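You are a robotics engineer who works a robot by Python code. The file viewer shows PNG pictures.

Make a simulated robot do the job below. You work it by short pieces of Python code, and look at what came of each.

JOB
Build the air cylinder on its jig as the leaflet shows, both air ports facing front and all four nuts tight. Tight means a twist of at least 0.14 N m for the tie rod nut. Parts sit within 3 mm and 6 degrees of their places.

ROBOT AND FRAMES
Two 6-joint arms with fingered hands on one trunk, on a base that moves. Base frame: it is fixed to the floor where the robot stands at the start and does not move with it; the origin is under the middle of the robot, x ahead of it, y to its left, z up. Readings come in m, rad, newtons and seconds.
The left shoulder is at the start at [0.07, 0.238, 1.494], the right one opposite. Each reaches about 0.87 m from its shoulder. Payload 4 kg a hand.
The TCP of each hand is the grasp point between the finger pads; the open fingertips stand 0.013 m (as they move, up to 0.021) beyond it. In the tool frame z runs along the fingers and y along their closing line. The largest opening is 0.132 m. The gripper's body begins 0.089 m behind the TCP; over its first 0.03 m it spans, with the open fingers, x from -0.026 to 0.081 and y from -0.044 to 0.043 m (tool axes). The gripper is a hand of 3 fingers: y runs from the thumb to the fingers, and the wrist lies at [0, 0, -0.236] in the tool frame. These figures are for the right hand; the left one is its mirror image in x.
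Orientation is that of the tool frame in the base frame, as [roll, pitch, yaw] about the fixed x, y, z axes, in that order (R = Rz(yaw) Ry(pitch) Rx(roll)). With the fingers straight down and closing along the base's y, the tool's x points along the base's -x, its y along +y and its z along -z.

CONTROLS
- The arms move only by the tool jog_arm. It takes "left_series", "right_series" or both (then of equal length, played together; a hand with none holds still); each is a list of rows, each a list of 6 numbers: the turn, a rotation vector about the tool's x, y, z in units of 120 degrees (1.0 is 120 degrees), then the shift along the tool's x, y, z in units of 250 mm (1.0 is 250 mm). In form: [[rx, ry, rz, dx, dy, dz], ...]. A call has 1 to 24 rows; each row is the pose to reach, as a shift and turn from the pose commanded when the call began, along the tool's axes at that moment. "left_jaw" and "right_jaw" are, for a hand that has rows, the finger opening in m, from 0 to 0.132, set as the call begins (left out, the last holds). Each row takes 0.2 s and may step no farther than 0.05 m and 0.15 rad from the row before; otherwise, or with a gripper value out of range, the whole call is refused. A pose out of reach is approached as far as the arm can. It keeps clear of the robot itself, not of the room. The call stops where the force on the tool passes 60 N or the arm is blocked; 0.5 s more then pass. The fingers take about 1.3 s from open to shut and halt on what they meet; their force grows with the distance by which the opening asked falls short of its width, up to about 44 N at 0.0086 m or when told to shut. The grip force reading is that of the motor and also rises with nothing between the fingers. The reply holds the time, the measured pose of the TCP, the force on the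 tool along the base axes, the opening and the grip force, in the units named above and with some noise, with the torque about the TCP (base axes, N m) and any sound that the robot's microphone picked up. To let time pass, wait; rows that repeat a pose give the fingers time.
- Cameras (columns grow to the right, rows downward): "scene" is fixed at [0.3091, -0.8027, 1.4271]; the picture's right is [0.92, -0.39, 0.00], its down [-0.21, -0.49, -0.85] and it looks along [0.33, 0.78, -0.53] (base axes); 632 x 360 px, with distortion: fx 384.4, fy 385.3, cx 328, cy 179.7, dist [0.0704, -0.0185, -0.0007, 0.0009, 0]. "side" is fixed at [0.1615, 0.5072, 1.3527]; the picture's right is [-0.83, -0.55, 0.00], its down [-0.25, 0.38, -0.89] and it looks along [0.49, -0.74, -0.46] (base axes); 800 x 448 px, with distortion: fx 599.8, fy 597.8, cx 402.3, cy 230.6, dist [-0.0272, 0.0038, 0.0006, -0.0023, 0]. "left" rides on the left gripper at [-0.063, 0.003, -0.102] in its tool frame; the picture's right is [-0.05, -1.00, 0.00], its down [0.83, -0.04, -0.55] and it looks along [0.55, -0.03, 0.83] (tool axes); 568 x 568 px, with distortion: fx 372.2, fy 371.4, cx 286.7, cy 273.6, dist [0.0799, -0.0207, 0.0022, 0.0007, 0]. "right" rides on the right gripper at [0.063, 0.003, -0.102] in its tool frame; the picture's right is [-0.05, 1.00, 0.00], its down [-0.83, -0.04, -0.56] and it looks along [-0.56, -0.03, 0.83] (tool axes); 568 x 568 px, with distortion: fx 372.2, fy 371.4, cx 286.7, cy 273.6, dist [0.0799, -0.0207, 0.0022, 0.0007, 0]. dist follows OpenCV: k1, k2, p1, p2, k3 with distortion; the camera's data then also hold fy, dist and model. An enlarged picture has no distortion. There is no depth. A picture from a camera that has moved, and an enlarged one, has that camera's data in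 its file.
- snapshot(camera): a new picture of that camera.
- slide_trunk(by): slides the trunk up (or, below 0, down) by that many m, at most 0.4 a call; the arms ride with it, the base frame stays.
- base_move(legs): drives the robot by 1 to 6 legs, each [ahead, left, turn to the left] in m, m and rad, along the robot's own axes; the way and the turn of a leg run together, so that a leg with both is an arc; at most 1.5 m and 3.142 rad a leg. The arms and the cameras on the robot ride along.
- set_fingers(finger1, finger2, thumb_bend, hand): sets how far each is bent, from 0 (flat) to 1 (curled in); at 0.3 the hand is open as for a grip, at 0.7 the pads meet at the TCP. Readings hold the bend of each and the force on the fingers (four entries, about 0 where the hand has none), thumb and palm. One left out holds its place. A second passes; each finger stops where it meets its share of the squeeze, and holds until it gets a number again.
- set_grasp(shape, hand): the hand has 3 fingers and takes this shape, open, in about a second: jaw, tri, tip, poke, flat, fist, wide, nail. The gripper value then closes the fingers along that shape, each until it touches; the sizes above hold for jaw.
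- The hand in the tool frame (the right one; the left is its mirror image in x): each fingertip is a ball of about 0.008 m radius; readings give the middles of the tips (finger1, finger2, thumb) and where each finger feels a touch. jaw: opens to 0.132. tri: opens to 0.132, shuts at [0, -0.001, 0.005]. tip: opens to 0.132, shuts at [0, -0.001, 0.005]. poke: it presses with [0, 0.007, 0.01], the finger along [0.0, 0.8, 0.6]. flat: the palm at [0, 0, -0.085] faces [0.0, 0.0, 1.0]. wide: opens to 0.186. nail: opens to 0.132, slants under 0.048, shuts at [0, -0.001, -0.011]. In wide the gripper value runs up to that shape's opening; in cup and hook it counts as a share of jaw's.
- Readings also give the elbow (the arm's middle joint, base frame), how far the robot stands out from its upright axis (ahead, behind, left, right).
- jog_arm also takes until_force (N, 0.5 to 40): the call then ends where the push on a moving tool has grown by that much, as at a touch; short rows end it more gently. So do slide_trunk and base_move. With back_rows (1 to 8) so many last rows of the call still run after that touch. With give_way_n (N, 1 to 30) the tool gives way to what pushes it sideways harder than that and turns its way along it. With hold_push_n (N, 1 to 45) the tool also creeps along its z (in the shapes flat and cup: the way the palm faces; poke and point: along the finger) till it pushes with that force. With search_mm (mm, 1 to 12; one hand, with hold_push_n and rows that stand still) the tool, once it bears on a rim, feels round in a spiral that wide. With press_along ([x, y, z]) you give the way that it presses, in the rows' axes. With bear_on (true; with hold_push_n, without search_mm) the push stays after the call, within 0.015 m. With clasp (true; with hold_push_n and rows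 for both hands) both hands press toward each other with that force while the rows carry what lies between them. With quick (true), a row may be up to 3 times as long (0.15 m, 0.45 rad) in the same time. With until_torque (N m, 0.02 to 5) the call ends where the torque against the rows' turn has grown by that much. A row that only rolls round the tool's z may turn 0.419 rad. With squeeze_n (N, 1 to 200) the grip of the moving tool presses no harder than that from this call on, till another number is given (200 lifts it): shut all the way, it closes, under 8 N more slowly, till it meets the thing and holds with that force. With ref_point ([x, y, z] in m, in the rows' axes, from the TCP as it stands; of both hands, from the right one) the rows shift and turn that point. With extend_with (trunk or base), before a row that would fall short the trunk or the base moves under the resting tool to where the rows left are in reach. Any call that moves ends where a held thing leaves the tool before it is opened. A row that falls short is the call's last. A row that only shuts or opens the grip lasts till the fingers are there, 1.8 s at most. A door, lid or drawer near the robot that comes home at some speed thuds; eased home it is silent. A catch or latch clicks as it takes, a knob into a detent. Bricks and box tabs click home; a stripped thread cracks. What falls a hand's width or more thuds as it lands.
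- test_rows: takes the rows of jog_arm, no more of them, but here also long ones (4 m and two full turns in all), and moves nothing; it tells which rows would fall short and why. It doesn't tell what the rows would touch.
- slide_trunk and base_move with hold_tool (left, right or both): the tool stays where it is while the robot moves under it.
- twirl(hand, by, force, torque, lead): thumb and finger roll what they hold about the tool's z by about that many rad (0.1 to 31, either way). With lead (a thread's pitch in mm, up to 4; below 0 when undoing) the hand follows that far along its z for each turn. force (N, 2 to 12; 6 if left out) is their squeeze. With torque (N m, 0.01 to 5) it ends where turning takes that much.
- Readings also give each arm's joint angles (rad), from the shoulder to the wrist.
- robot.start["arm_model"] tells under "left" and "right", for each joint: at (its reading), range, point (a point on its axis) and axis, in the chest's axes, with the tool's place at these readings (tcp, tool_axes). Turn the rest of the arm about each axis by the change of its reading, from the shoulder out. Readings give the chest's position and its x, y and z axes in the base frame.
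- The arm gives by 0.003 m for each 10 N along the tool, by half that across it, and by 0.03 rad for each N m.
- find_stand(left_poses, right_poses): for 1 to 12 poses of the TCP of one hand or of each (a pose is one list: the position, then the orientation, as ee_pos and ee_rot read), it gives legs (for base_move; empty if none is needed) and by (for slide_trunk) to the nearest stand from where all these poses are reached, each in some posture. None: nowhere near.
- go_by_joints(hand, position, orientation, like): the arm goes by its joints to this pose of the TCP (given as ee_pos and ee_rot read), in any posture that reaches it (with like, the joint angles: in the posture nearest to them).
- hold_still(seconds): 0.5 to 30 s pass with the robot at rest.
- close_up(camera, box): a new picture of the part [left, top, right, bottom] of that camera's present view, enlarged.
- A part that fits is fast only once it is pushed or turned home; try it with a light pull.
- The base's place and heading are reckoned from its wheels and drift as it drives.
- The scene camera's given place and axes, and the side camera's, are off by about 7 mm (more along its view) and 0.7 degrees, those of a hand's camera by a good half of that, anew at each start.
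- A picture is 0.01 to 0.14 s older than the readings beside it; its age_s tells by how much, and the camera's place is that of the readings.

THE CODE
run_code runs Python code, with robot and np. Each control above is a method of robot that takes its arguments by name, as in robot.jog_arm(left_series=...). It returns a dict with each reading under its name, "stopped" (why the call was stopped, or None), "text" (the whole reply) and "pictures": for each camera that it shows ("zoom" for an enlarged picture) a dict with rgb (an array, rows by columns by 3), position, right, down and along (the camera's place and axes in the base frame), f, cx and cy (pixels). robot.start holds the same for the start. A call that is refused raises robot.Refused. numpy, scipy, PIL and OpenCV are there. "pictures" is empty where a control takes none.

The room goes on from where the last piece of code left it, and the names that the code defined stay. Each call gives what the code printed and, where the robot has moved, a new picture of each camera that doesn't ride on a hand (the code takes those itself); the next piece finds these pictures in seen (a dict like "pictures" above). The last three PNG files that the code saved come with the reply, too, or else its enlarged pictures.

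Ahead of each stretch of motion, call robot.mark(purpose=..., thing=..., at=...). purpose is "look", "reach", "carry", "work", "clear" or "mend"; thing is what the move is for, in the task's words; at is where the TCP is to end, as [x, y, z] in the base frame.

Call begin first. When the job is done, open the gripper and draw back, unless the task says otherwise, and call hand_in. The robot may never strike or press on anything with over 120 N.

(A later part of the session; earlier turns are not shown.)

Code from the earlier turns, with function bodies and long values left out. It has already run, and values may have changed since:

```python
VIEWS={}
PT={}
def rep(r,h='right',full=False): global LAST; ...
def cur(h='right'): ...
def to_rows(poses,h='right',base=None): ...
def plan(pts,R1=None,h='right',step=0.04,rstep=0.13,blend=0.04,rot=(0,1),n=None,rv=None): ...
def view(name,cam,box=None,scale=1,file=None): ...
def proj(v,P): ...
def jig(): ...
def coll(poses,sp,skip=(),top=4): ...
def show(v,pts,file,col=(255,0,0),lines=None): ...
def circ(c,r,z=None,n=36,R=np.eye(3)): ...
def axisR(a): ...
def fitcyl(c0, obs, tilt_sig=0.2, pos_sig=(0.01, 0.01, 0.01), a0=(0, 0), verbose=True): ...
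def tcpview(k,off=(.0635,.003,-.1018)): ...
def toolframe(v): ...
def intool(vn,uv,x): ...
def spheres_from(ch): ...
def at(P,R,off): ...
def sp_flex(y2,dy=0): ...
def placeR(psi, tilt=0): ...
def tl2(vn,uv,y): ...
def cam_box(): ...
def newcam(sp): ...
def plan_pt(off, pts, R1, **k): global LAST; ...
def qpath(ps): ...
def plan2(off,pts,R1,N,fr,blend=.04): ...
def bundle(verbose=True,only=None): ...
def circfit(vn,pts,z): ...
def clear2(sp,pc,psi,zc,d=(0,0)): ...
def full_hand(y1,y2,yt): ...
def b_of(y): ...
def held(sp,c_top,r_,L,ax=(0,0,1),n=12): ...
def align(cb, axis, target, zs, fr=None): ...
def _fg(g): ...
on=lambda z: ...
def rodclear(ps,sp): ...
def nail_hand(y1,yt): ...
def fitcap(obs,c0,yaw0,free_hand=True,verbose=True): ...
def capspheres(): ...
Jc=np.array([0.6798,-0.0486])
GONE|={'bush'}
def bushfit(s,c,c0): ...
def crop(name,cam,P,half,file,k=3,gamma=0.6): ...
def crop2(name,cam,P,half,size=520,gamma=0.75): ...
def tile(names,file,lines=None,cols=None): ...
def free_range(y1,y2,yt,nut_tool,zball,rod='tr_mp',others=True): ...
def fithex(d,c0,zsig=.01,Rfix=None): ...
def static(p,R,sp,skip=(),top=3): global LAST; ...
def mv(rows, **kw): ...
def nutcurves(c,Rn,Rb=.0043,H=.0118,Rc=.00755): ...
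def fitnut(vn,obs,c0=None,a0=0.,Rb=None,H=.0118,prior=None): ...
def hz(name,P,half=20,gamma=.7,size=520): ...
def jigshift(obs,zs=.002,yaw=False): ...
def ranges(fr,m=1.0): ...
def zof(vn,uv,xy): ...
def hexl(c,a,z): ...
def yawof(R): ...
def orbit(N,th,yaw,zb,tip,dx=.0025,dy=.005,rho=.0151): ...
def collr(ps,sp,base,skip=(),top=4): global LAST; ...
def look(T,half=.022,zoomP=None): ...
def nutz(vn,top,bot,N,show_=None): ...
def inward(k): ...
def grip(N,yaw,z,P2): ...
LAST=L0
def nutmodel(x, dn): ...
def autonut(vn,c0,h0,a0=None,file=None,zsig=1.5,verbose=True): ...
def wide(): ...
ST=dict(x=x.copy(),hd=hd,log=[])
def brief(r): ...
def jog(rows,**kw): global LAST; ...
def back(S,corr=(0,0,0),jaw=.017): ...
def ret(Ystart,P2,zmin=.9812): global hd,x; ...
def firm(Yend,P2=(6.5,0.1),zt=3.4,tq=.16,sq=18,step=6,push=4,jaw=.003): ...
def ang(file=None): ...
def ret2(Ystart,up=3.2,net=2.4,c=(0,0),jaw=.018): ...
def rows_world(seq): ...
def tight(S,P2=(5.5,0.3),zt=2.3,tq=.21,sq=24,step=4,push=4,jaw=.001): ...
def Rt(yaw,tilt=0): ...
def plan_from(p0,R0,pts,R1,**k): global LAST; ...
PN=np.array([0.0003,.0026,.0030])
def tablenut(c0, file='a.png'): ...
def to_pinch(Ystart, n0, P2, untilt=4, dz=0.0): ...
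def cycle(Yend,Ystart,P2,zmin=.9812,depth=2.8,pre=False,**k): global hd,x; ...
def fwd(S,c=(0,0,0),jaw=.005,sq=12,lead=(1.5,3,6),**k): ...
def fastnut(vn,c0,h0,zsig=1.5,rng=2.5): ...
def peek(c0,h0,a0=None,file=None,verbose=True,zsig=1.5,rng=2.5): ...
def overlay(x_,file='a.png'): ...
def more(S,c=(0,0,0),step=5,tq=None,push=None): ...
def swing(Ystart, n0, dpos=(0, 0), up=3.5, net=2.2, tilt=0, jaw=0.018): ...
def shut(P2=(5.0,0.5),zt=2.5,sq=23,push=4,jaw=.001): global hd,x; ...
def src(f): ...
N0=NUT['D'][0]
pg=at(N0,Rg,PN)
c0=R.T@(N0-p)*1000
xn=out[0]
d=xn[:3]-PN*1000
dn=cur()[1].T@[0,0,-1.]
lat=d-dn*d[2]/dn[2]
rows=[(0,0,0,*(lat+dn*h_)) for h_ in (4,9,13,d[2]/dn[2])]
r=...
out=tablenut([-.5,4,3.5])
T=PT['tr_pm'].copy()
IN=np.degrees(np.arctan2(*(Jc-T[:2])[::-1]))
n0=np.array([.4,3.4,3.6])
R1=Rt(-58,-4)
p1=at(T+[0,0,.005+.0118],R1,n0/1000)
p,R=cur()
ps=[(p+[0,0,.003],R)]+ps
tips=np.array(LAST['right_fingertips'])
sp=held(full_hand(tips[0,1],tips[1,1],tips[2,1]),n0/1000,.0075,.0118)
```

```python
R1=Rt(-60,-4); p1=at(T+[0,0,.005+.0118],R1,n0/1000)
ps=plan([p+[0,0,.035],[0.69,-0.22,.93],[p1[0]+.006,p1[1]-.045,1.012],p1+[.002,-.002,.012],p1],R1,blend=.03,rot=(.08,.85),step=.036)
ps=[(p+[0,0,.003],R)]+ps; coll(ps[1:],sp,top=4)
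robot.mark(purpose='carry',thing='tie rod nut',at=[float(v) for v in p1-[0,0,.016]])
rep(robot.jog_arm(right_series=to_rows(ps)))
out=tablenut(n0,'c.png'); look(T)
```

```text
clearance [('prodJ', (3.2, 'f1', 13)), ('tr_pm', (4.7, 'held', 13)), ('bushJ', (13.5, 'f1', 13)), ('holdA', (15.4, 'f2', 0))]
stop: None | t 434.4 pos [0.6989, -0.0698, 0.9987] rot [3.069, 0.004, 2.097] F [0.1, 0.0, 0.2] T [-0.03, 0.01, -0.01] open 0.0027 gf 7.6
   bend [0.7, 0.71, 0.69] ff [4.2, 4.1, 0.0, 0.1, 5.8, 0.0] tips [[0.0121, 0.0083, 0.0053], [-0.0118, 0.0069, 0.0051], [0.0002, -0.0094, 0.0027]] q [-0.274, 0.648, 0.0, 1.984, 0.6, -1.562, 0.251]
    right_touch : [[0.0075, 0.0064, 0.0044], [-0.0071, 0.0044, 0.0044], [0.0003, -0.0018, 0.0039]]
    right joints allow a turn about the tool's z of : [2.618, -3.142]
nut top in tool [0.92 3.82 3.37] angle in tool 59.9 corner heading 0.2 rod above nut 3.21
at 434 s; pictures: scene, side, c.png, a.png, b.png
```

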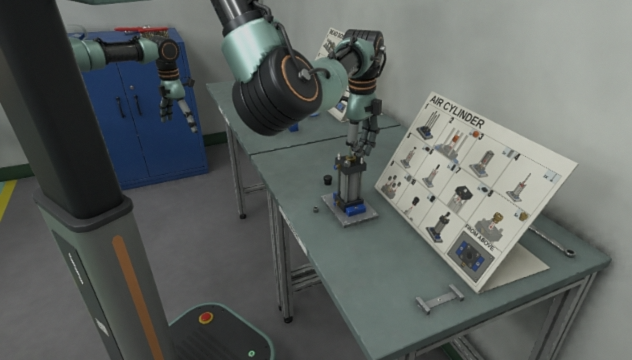

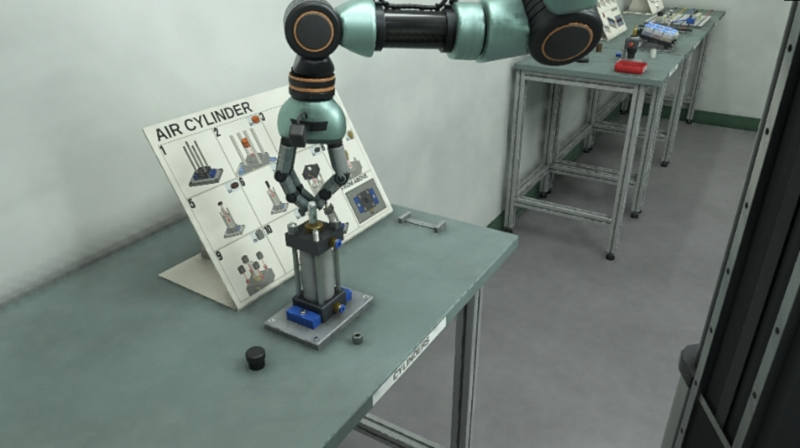

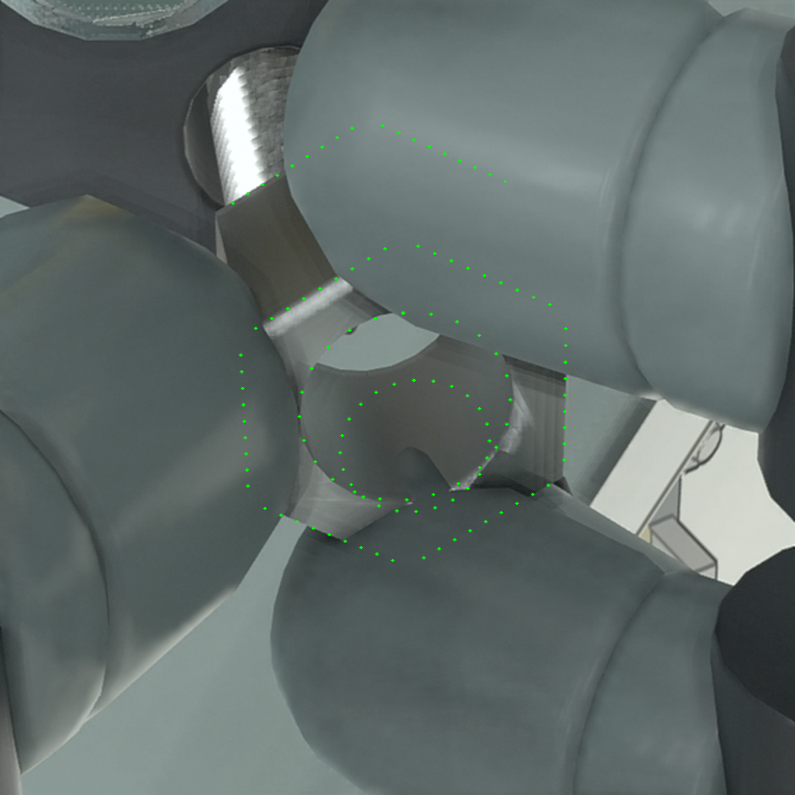

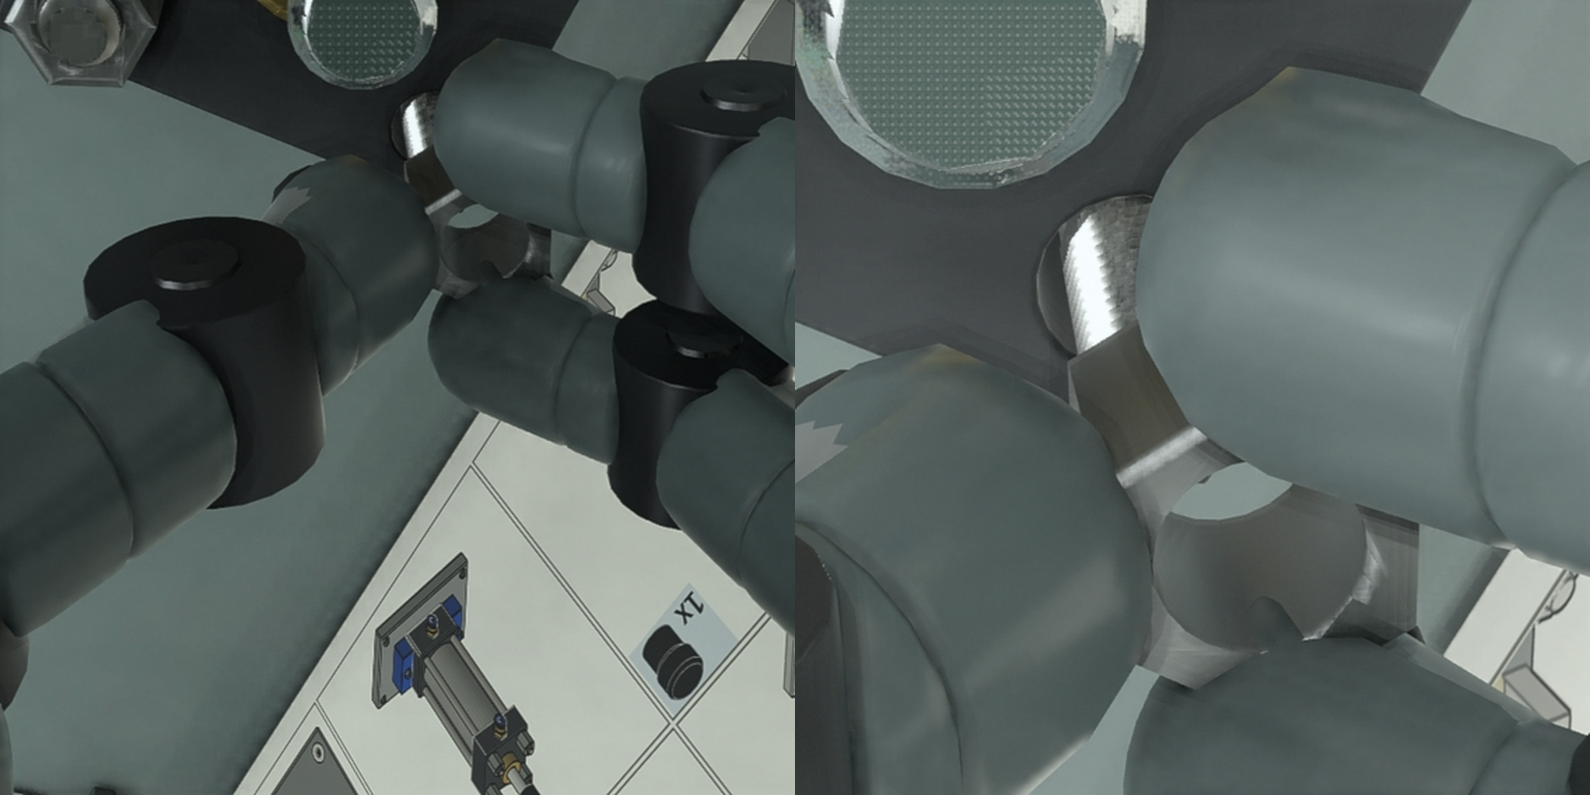

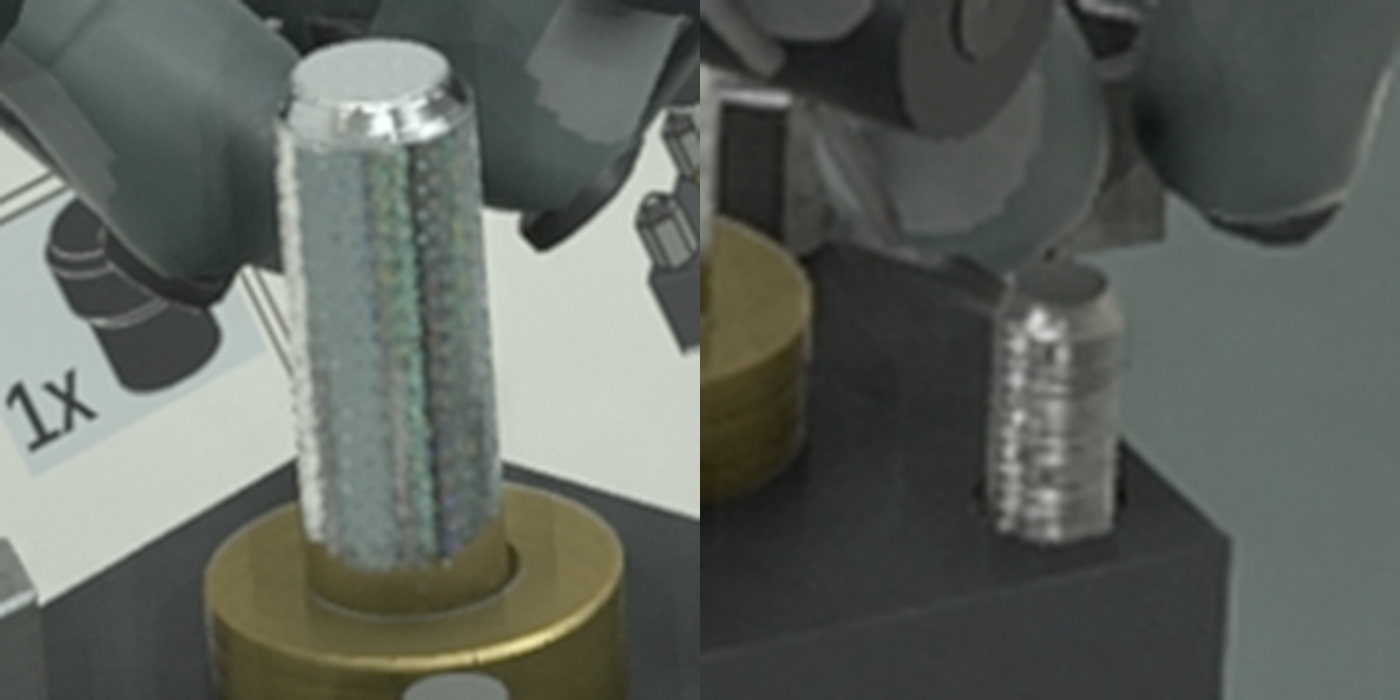

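```python
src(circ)
view('h1','right',[130,60,440,370],1.5)
L=[circ(PT[k],.00298) if False else np.array([PT[k]+.00298*np.array([np.cos(a),np.sin(a),0]) for a in np.linspace(0,6.28,16)]) for k in('tr_pp','tr_mp','tr_mm','tr_pm')]
L+=[np.array([np.r_[T[:2],.9641]+r_*np.array([np.cos(a),np.sin(a),0]) for a in np.linspace(0,6.28,24)]) for r_ in(.004,)]
L+=[np.array([np.r_[Jc,z_]+r_*np.array([np.cos(a),np.sin(a),0]) for a in np.linspace(0,6.28,36)]) for r_,z_ in((.0125,.9731),(.0048,1.0055))]
show('h1',[],'a.png',lines=L); show('h1z',[],'b.png',lines=L)
print({k:proj(VIEWS['h1'],PT[k]).round(1) for k in('tr_pp','tr_mp','tr_mm','tr_pm')})
```

```text
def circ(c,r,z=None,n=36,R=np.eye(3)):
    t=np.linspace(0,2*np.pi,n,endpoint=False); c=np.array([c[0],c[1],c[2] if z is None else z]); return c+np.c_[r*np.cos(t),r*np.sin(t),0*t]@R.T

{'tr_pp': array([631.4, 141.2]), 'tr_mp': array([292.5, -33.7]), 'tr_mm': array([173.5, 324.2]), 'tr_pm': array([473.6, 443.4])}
at 434 s; pictures: a.png, b.png
```

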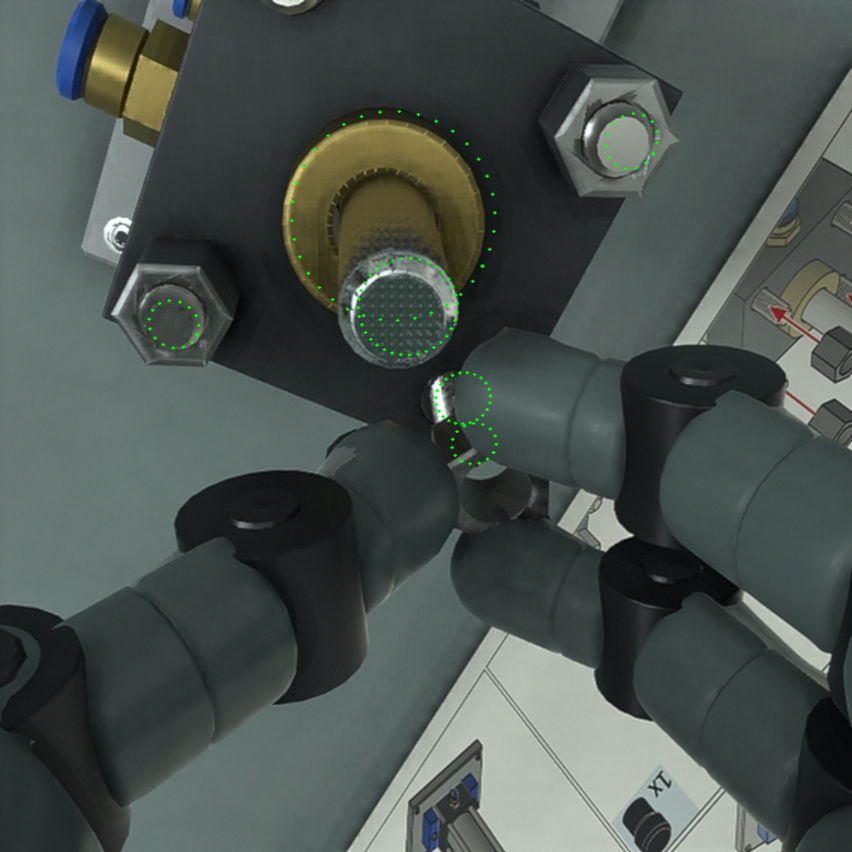

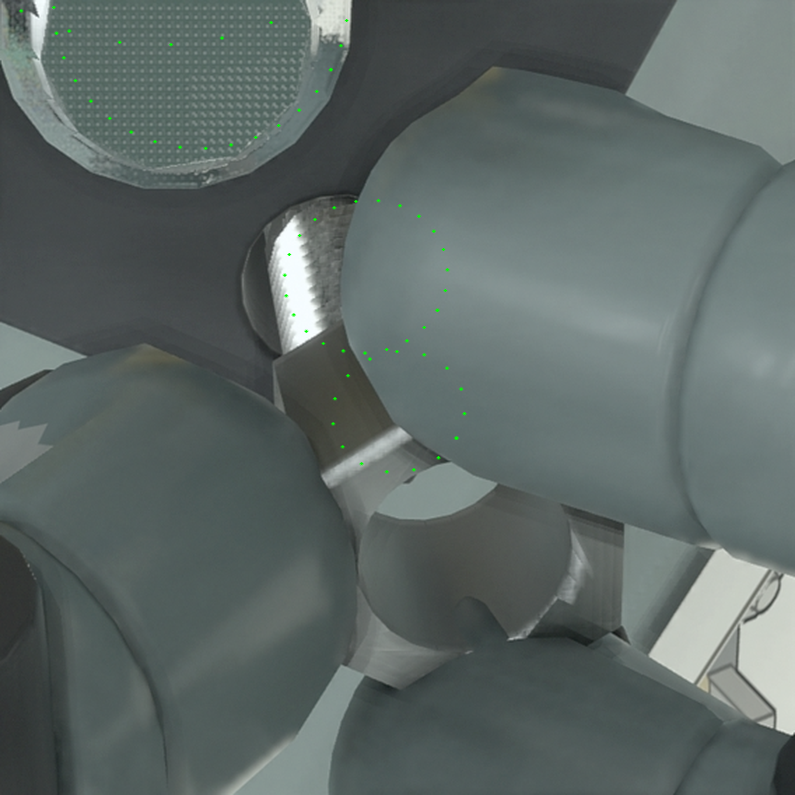

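```python
c,Rn,Ln=fitnut('h1z',{'bb':[(380,514),(400,519),(425,520),(455,513),(480,498),(495,485)],'bt':[(380,509),(400,487),(420,474),(445,463),(361,570),(374,610),(410,640),(570,530),(568,570),(550,605)],
 'ht':[(335,476),(400,440),(624,535),(623,620),(350,666),(395,687)],'hb':[(280,358),(335,329)]},c0=np.array([.00092,.00382,.00337]),a0=0.,Rb=.0043,prior=.0002)
sh=jigshift([('h1',PT['tr_mm'],(170.5,321)),('h1',PT['tr_pp'],(626,143))],zs=.0005)
pT,RT_=toolframe(VIEWS['h1z']); Tt=RT_.T@(sh(T)-pT)*1000; print('rod top in tool',Tt, 'dn',RT_.T@[0,0,-1.], 'nut axis',Rn[:,2])
show('h1z',[],'b.png',lines=Ln+[circ(sh(T),.004,.9641),circ(sh(T),.004,.978)])
```

```text
top [0.45 4.03 4.05] tilt [ 6.5 -0.1  0.9] bore 4.33 bottom [ 0.43  2.69 15.77] rms 2.48
jig shift [-0.36 -0.31 -0.69] -0.0 res [ 0.1  2.2 -0.1 -1.9 -1.4 -0. ]
rod top in tool [-0.1471  1.1892 19.5222] dn [ 0.0003 -0.0722  0.9974] nut axis [-0.0023 -0.1134  0.9935]
at 434 s; pictures: b.png
```

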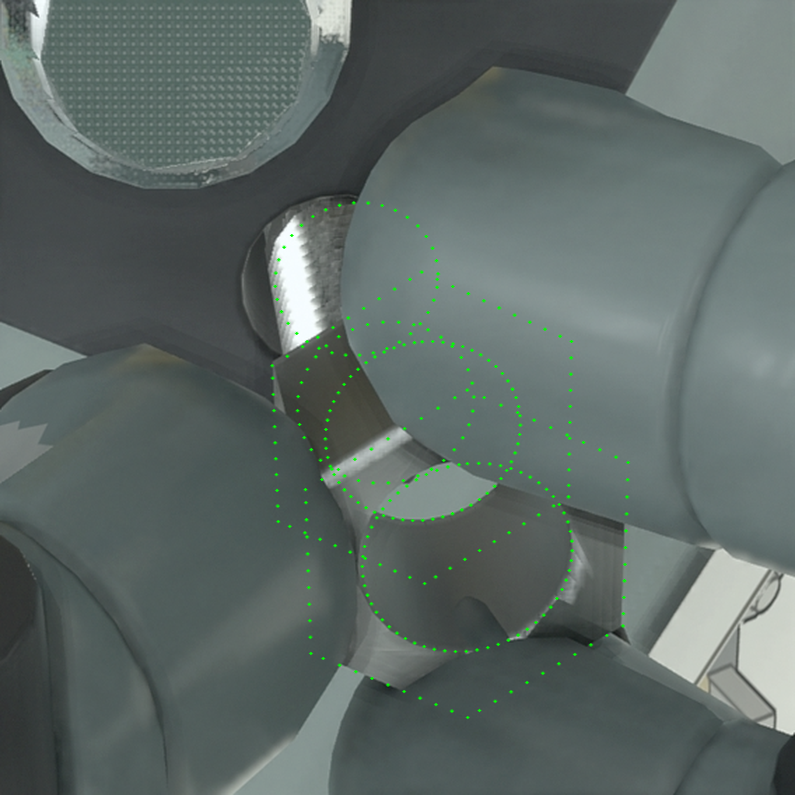

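```python
dn=cur()[1].T@[0,0,-1.]; lat=np.array([-.6,-1.35,0])
r=jog([(0,0,0,*(lat+dn*h_)) for h_ in (1,3,6,9,12,15,17.5)],until_force=3); ST['ref']=[.0005,.004,.004]; brief(r); print(r['right_ee_pos'],r['right_finger forces'],r.get('right_touch'))
x,hd=peek([.5,3.8,3.6],-.5,file='b.png',zsig=.7,rng=1.5)
crop2('c1','scene',T-[0,0,.005],.022,size=700); show('c1',[],'c.png')
```

```text
t 436.4 yaw -59.9 F [-1.1 -2.4  1.7] Tnut 0.015 ff [4.0, 4.8, 7.0] tips y [8.4, 6.0, -9.4] stop stopped in row 7 (right hand): the force on the tool changed by as muc 
[0.6981, -0.0723, 0.9831] [4.0, 4.8, 0.1, 0.0, 7.0, 0.0] [[0.0066, 0.0051, 0.0042], [-0.0067, 0.0044, 0.0052], [-0.0003, -0.0016, 0.0042]]
nut top in tool [0.77 3.2  2.92] angle in tool 0.2 corner heading 59.8 rod above nut -0.58 ztcp 0.9827
at 436 s; pictures: scene, side, b.png, c.png
```

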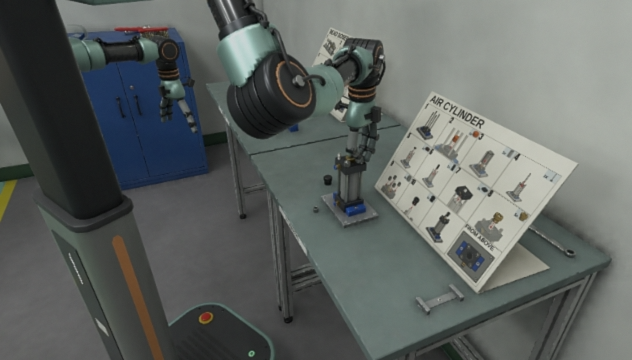

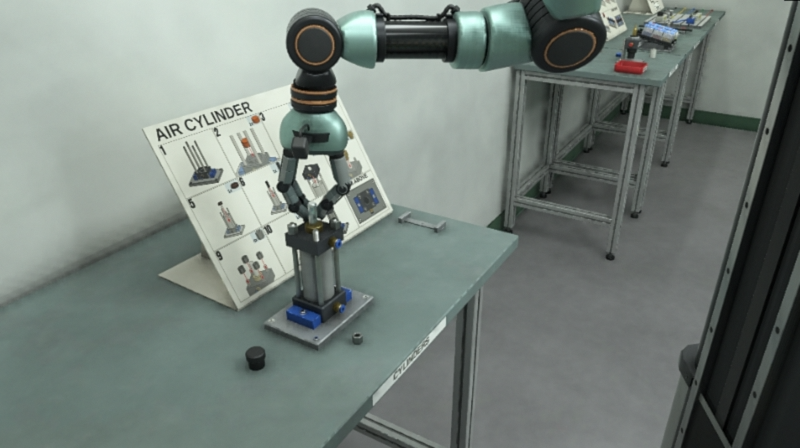

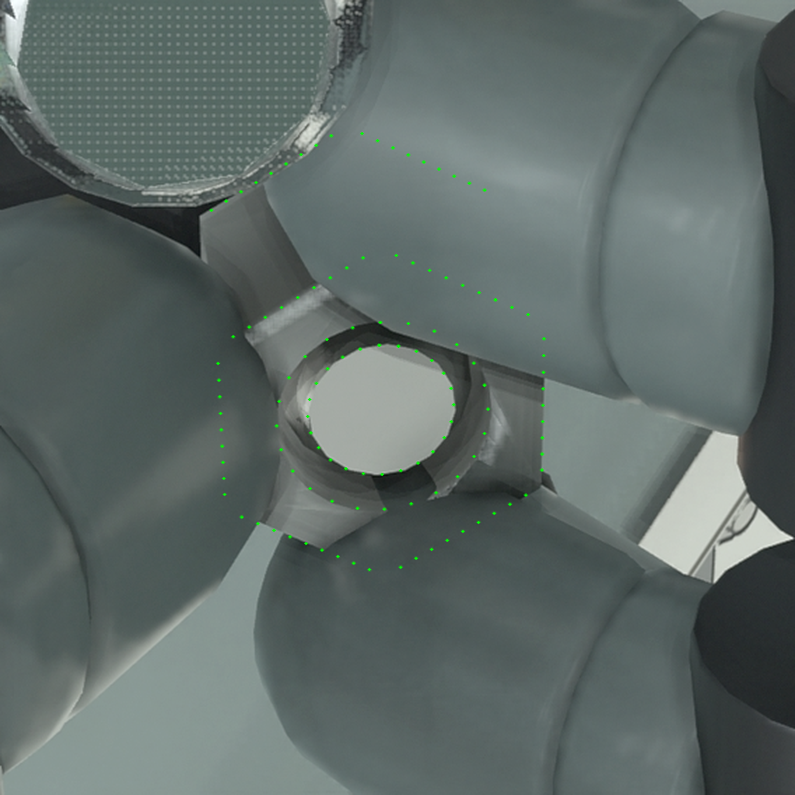

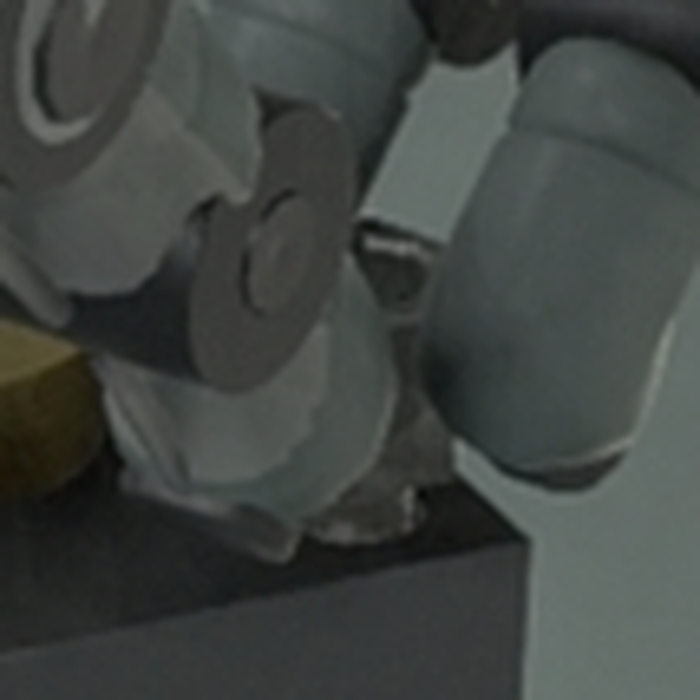

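```python
robot.mark(purpose='work',thing='tie rod nut',at=[0.7055,-0.0725,0.981])
ST['ref']=[x[0]/1000,x[1]/1000,.004]
r=jog(rows_world([(a_,0,(-.4*min(1,a_/10),-.6*min(1,a_/10),0)) for a_ in (3,9,16,23,30)]),ref_point=ST['ref'],hold_push_n=2.5); brief(r); print(r['right_ee_pos'])
x,hd=peek(x[:3],-.45,file='b.png',zsig=.7,rng=1.5)
```

```text
t 437.9 yaw -90.0 F [-1.2  1.4  2. ] Tnut 0.024 ff [6.4, 4.2, 7.1] tips y [8.4, 6.0, -9.4] stop  
[0.6967, -0.0694, 0.983]
nut top in tool [1.02 3.35 2.92] angle in tool 58.3 corner heading 31.7 rod above nut -0.51 ztcp 0.9826
at 438 s; pictures: scene, side, b.png
```

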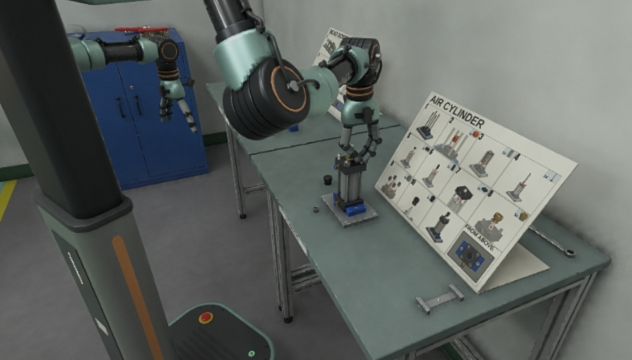

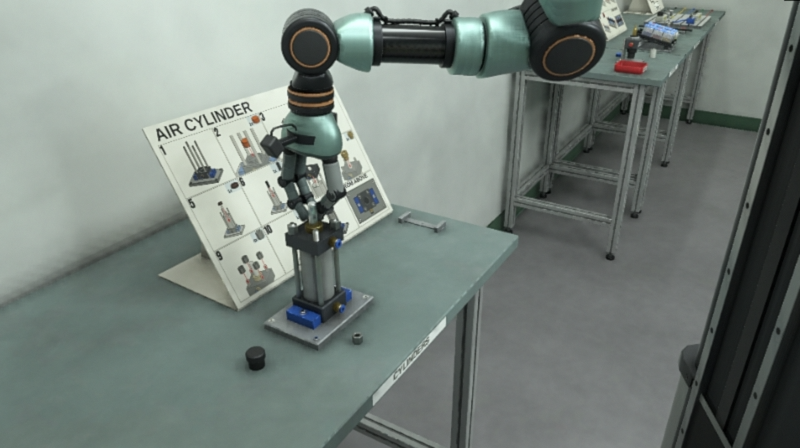

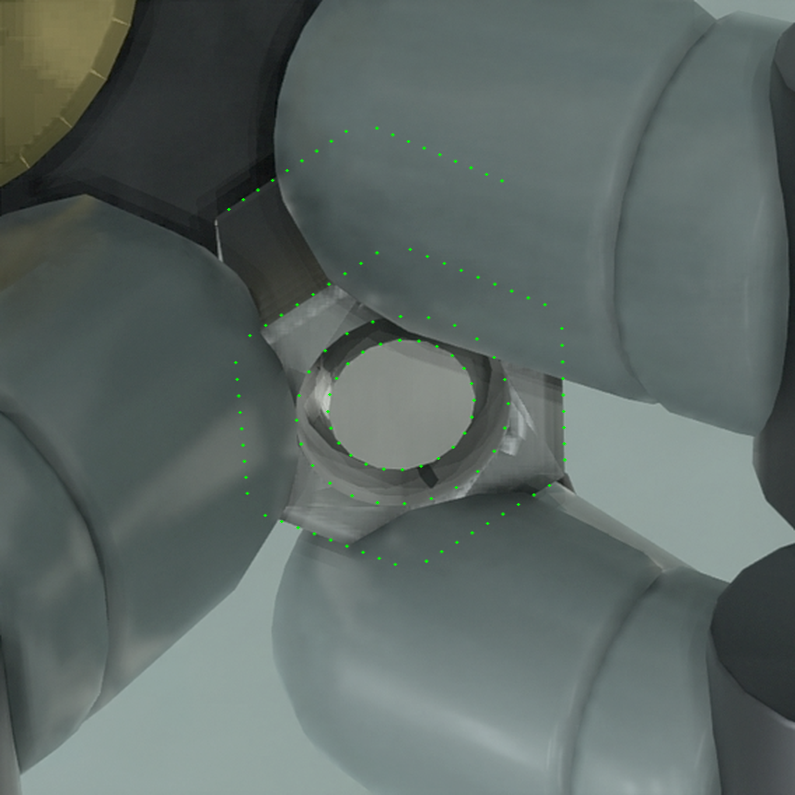

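```python
ST['log']=[]
to_pinch(-48,x[:3],np.array([6.3,0,2.8]))
x,hd=peek([6.3,0,2.8],-.5,file='b.png')
```

```text
t 439.9 yaw -47.8 F [-0.5  0.5 -0.6] Tnut -0.002 ff [0.0, 0.0, 0.0] tips y [17.2, 17.6, -17.6] stop  
nut top in tool [ 6.33 -0.41  2.05] angle in tool 40.3 corner heading 31.9 rod above nut -0.52 ztcp 0.9818
at 440 s; pictures: scene, side, b.png
```

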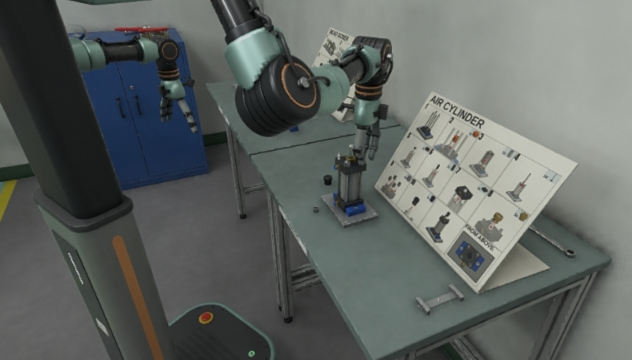

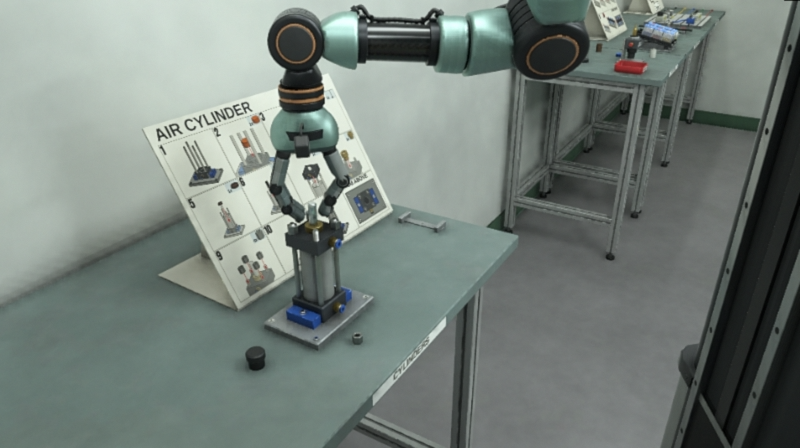

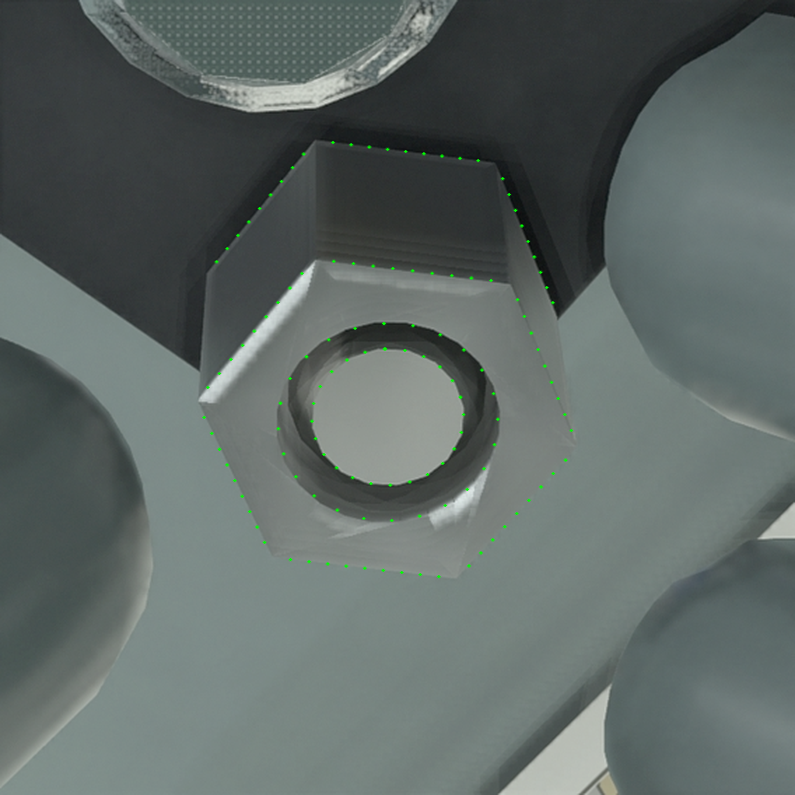

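```python
for i in range(3):
    ok=cycle(-98,-32,(6.3,0),pre=(i==0))
    if not ok: break
overlay(x,'b.png')
```

```text
t 442.9 Tn 0.034 F [-2.5  0.4 -0.8] grip 6.2 0.1 7.9 | nut [ 7.1 -0.9  2.3] ang 37 head 51 rod above -0.35 turn 41 ztcp 0.9818 ff 0.1
t 446.2 Tn 0.017 F [-1.7  2.9  0.6] grip 8.0 0.0 8.3 | nut [6.6 0.1 3.1] ang 38 head 51 rod above -0.12 turn 60 ztcp 0.9824 ff 0.1
t 449.4 Tn 0.047 F [0.3 4.9 0.5] grip 7.8 0.0 6.2 | nut [ 5.6 -0.2  3. ] ang 37 head 52 rod above 0.07 turn 59 ztcp 0.9822 ff 0.1
at 449 s; pictures: scene, side, b.png
```

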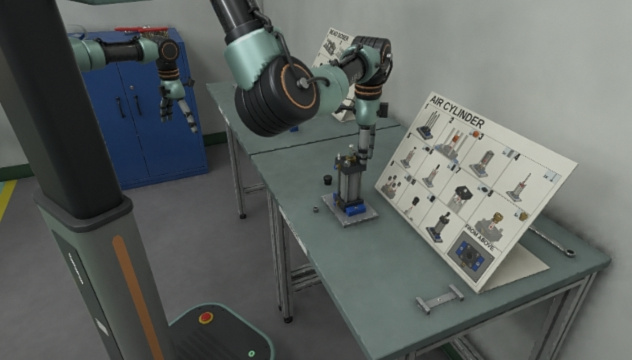

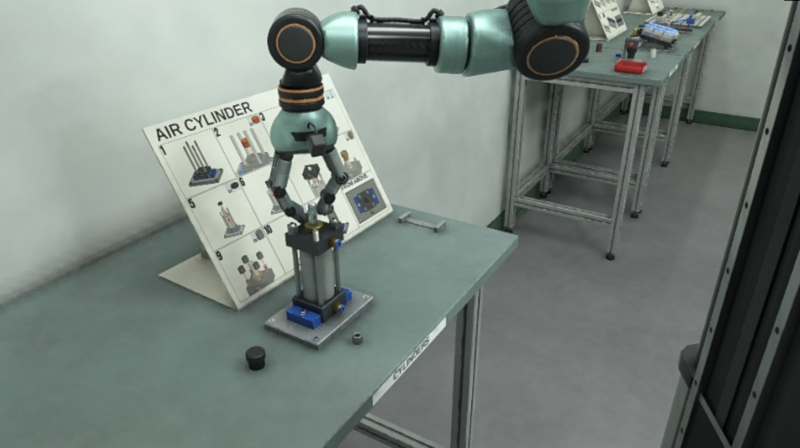

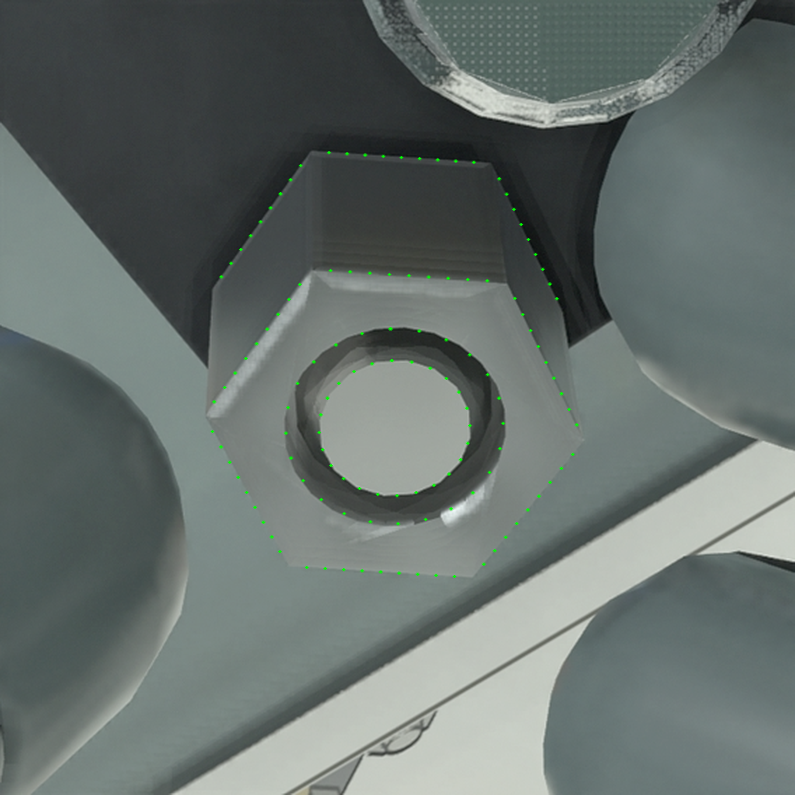

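```python
for i in range(14):
    ok=cycle(-98,-32,(6.3,0))
    if not ok or x[4]>2.95: break
overlay(x,'b.png'); print(28+sum(ST['log']))
```

```text
t 452.6 Tn 0.001 F [-1.4  1.1 -0.6] grip 4.7 0.0 5.5 | nut [6.  0.  2.8] ang 36 head 52 rod above 0.28 turn 59 ztcp 0.9817 ff 0.1
t 455.8 Tn -0.001 F [-1.5  2.4  0.8] grip 5.0 0.0 5.0 | nut [ 6.8 -0.1  2.7] ang 36 head 52 rod above 0.47 turn 60 ztcp 0.9814 ff 0.0
t 459.2 Tn 0.026 F [ 1.2  3.1 -0.2] grip 7.1 0.1 4.6 | nut [ 5.1 -0.1  2.3] ang 36 head 52 rod above 0.7 turn 60 ztcp 0.9808 ff 0.1
t 462.4 Tn -0.006 F [-1.   1.4  0.1] grip 3.4 0.1 3.8 | nut [7.2 0.4 3.4] ang 35 head 53 rod above 0.93 turn 59 ztcp 0.9817 ff 0.1
t 465.5 Tn -0.031 F [ 0.2  2.1 -0.7] grip 7.1 0.1 5.7 | nut [6.5 0.7 3.2] ang 35 head 54 rod above 1.08 turn 60 ztcp 0.9813 ff 0.0
t 468.9 Tn 0.02 F [ 0.1  0.2 -0.2] grip 3.9 0.1 3.5 | nut [ 6.4 -0.3  2.4] ang 34 head 54 rod above 1.33 turn 59 ztcp 0.9803 ff 0.1
t 472.0 Tn -0.002 F [-0.1  1.6 -0.2] grip 3.8 0.0 3.6 | nut [ 6.9 -0.8  3.6] ang 33 head 55 rod above 1.52 turn 59 ztcp 0.9813 ff 0.1
t 475.3 Tn 0.009 F [ 0.   3.1 -0.1] grip 7.9 0.1 6.5 | nut [6.4 0.2 2.9] ang 36 head 53 rod above 1.73 turn 63 ztcp 0.9803 ff 0.1
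t 478.6 Tn -0.0 F [-1.6  0.4 -0.6] grip 5.7 0.0 6.4 | nut [ 5.6 -0.   4.7] ang 35 head 53 rod above 1.98 turn 60 ztcp 0.9819 ff 0.1
t 481.8 Tn -0.005 F [-0.8  1.3 -0.3] grip 4.2 0.0 4.6 | nut [ 6.5 -0.6  4.5] ang 35 head 53 rod above 2.15 turn 60 ztcp 0.9815 ff 0.1
t 485.0 Tn -0.015 F [-0.6  3.5  0. ] grip 7.0 0.0 6.2 | nut [6.  0.4 3.8] ang 37 head 51 rod above 2.36 turn 61 ztcp 0.9807 ff 0.1
t 488.2 Tn 0.005 F [-0.4  1.7 -0.2] grip 4.9 0.0 5.1 | nut [6.5 0.2 4.8] ang 36 head 52 rod above 2.57 turn 59 ztcp 0.9814 ff 0.1
t 491.4 Tn 0.022 F [-0.8  3.  -0.3] grip 7.1 0.0 5.7 | nut [6.5 0.4 3.9] ang 37 head 51 rod above 2.8 turn 61 ztcp 0.9803 ff 0.1
t 494.6 Tn 0.003 F [ 0.6  0.4 -0.6] grip 4.1 0.0 4.0 | nut [5.9 0.5 5.1] ang 35 head 53 rod above 2.97 turn 58 ztcp 0.9813 ff 0.1
1026.4193379320302
at 495 s; pictures: scene, side, b.png
```

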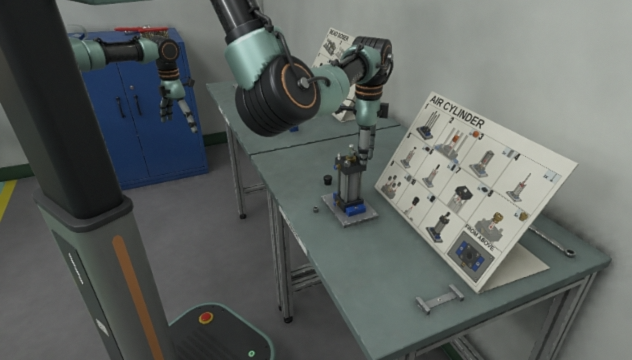

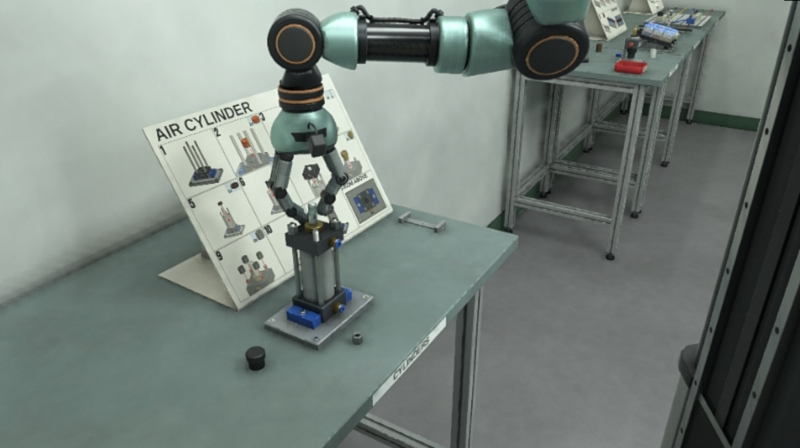

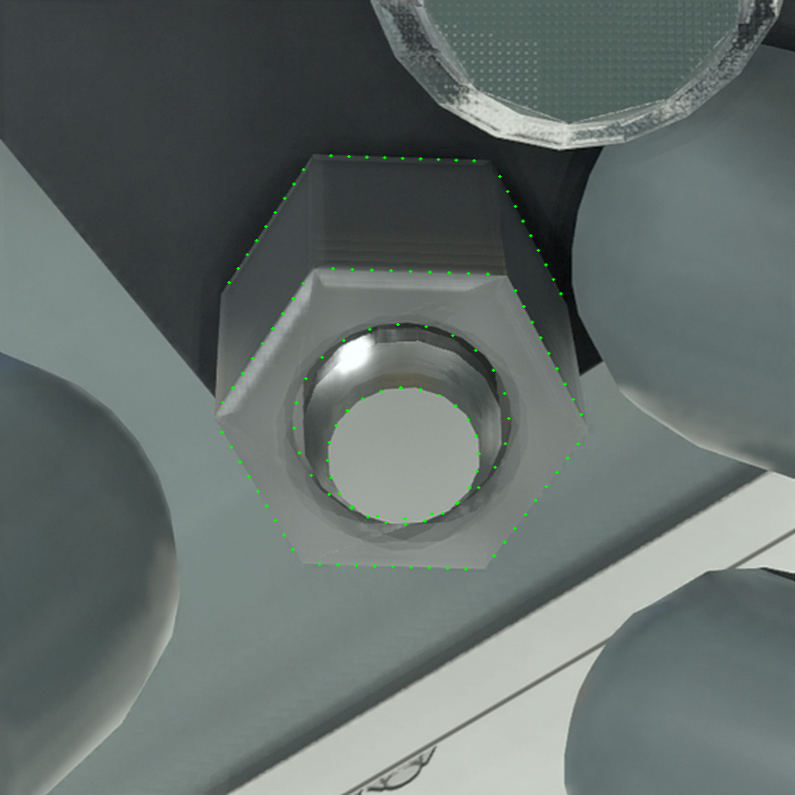

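```python
ok=cycle(-103,-33,(5.8,0.2),zmin=.9806,sq=14); print(ok)
overlay(x,'b.png'); print(28+sum(ST['log']))
```

```text
t 497.7 Tn -0.001 F [-1.6  1.1 -0.4] grip 6.3 0.0 7.2 | nut [ 5.9 -0.8  5.3] ang 38 head 49 rod above 3.18 turn 65 ztcp 0.9814 ff 0.1
True
1091.2238009964042
at 498 s; pictures: scene, side, b.png
```

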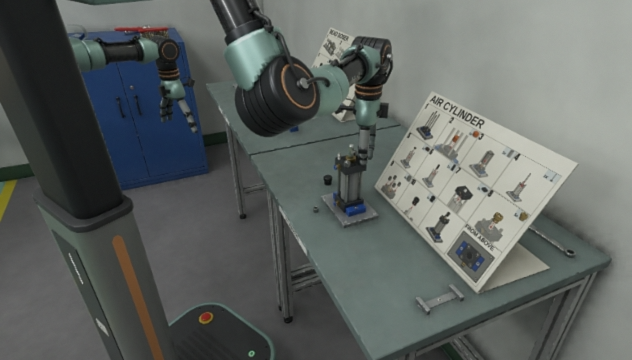

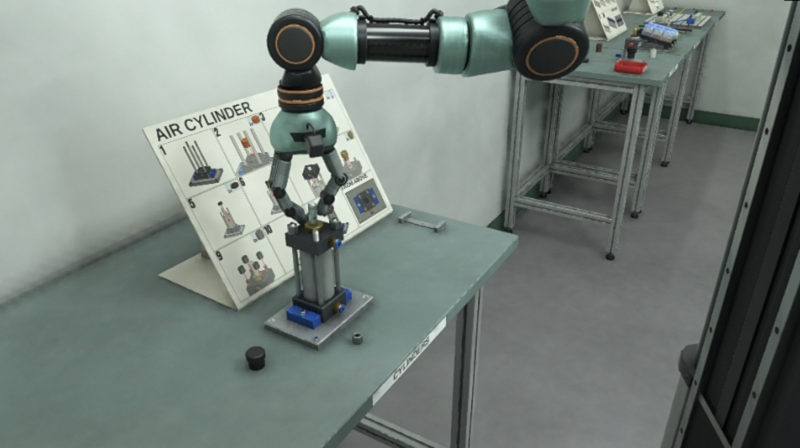

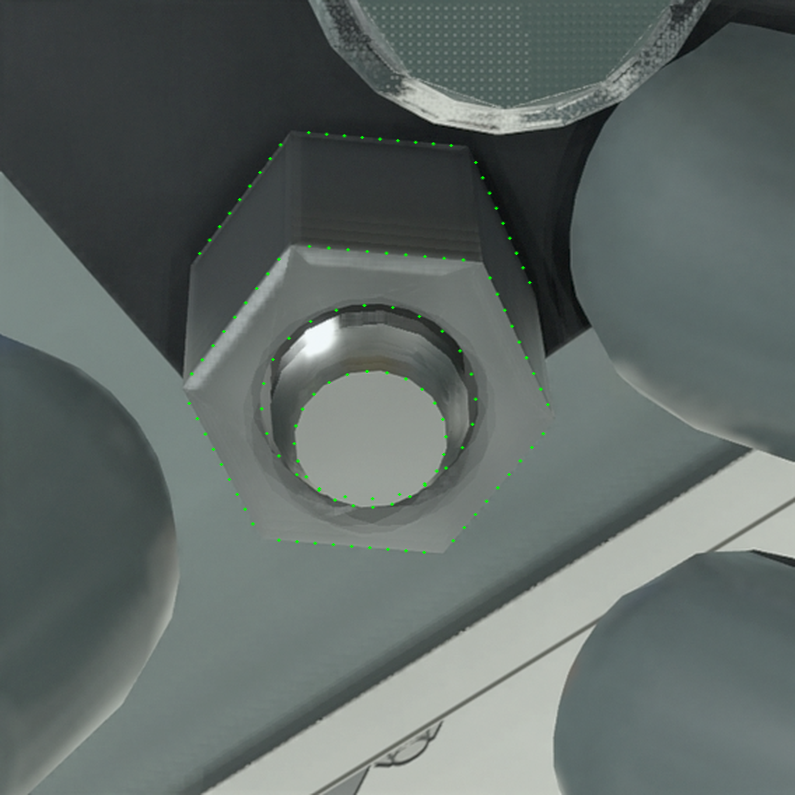

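```python
shut(P2=(5.0,0.5),zt=2.9,sq=22,push=4); print(LAST['right_ft_torque'])
```

```text
t 499.2 yaw -33.2 F [ 0.2 -2.4  3.1] Tnut -0.029 ff [17.6, 0.1, 18.8] tips y [11.7, -2.2, -9.1] stop  
   touch [[0.0093, 0.0089, 0.0083], None, [0.0011, -0.0042, 0.0033]] 21.8
nut top in tool [5.41 1.88 2.68] angle in tool 33.8 corner heading 53.1 rod above nut 3.25 ztcp 0.9786
[0.06, 0.01, -0.02]
at 499 s; pictures: scene, side, b.png
```

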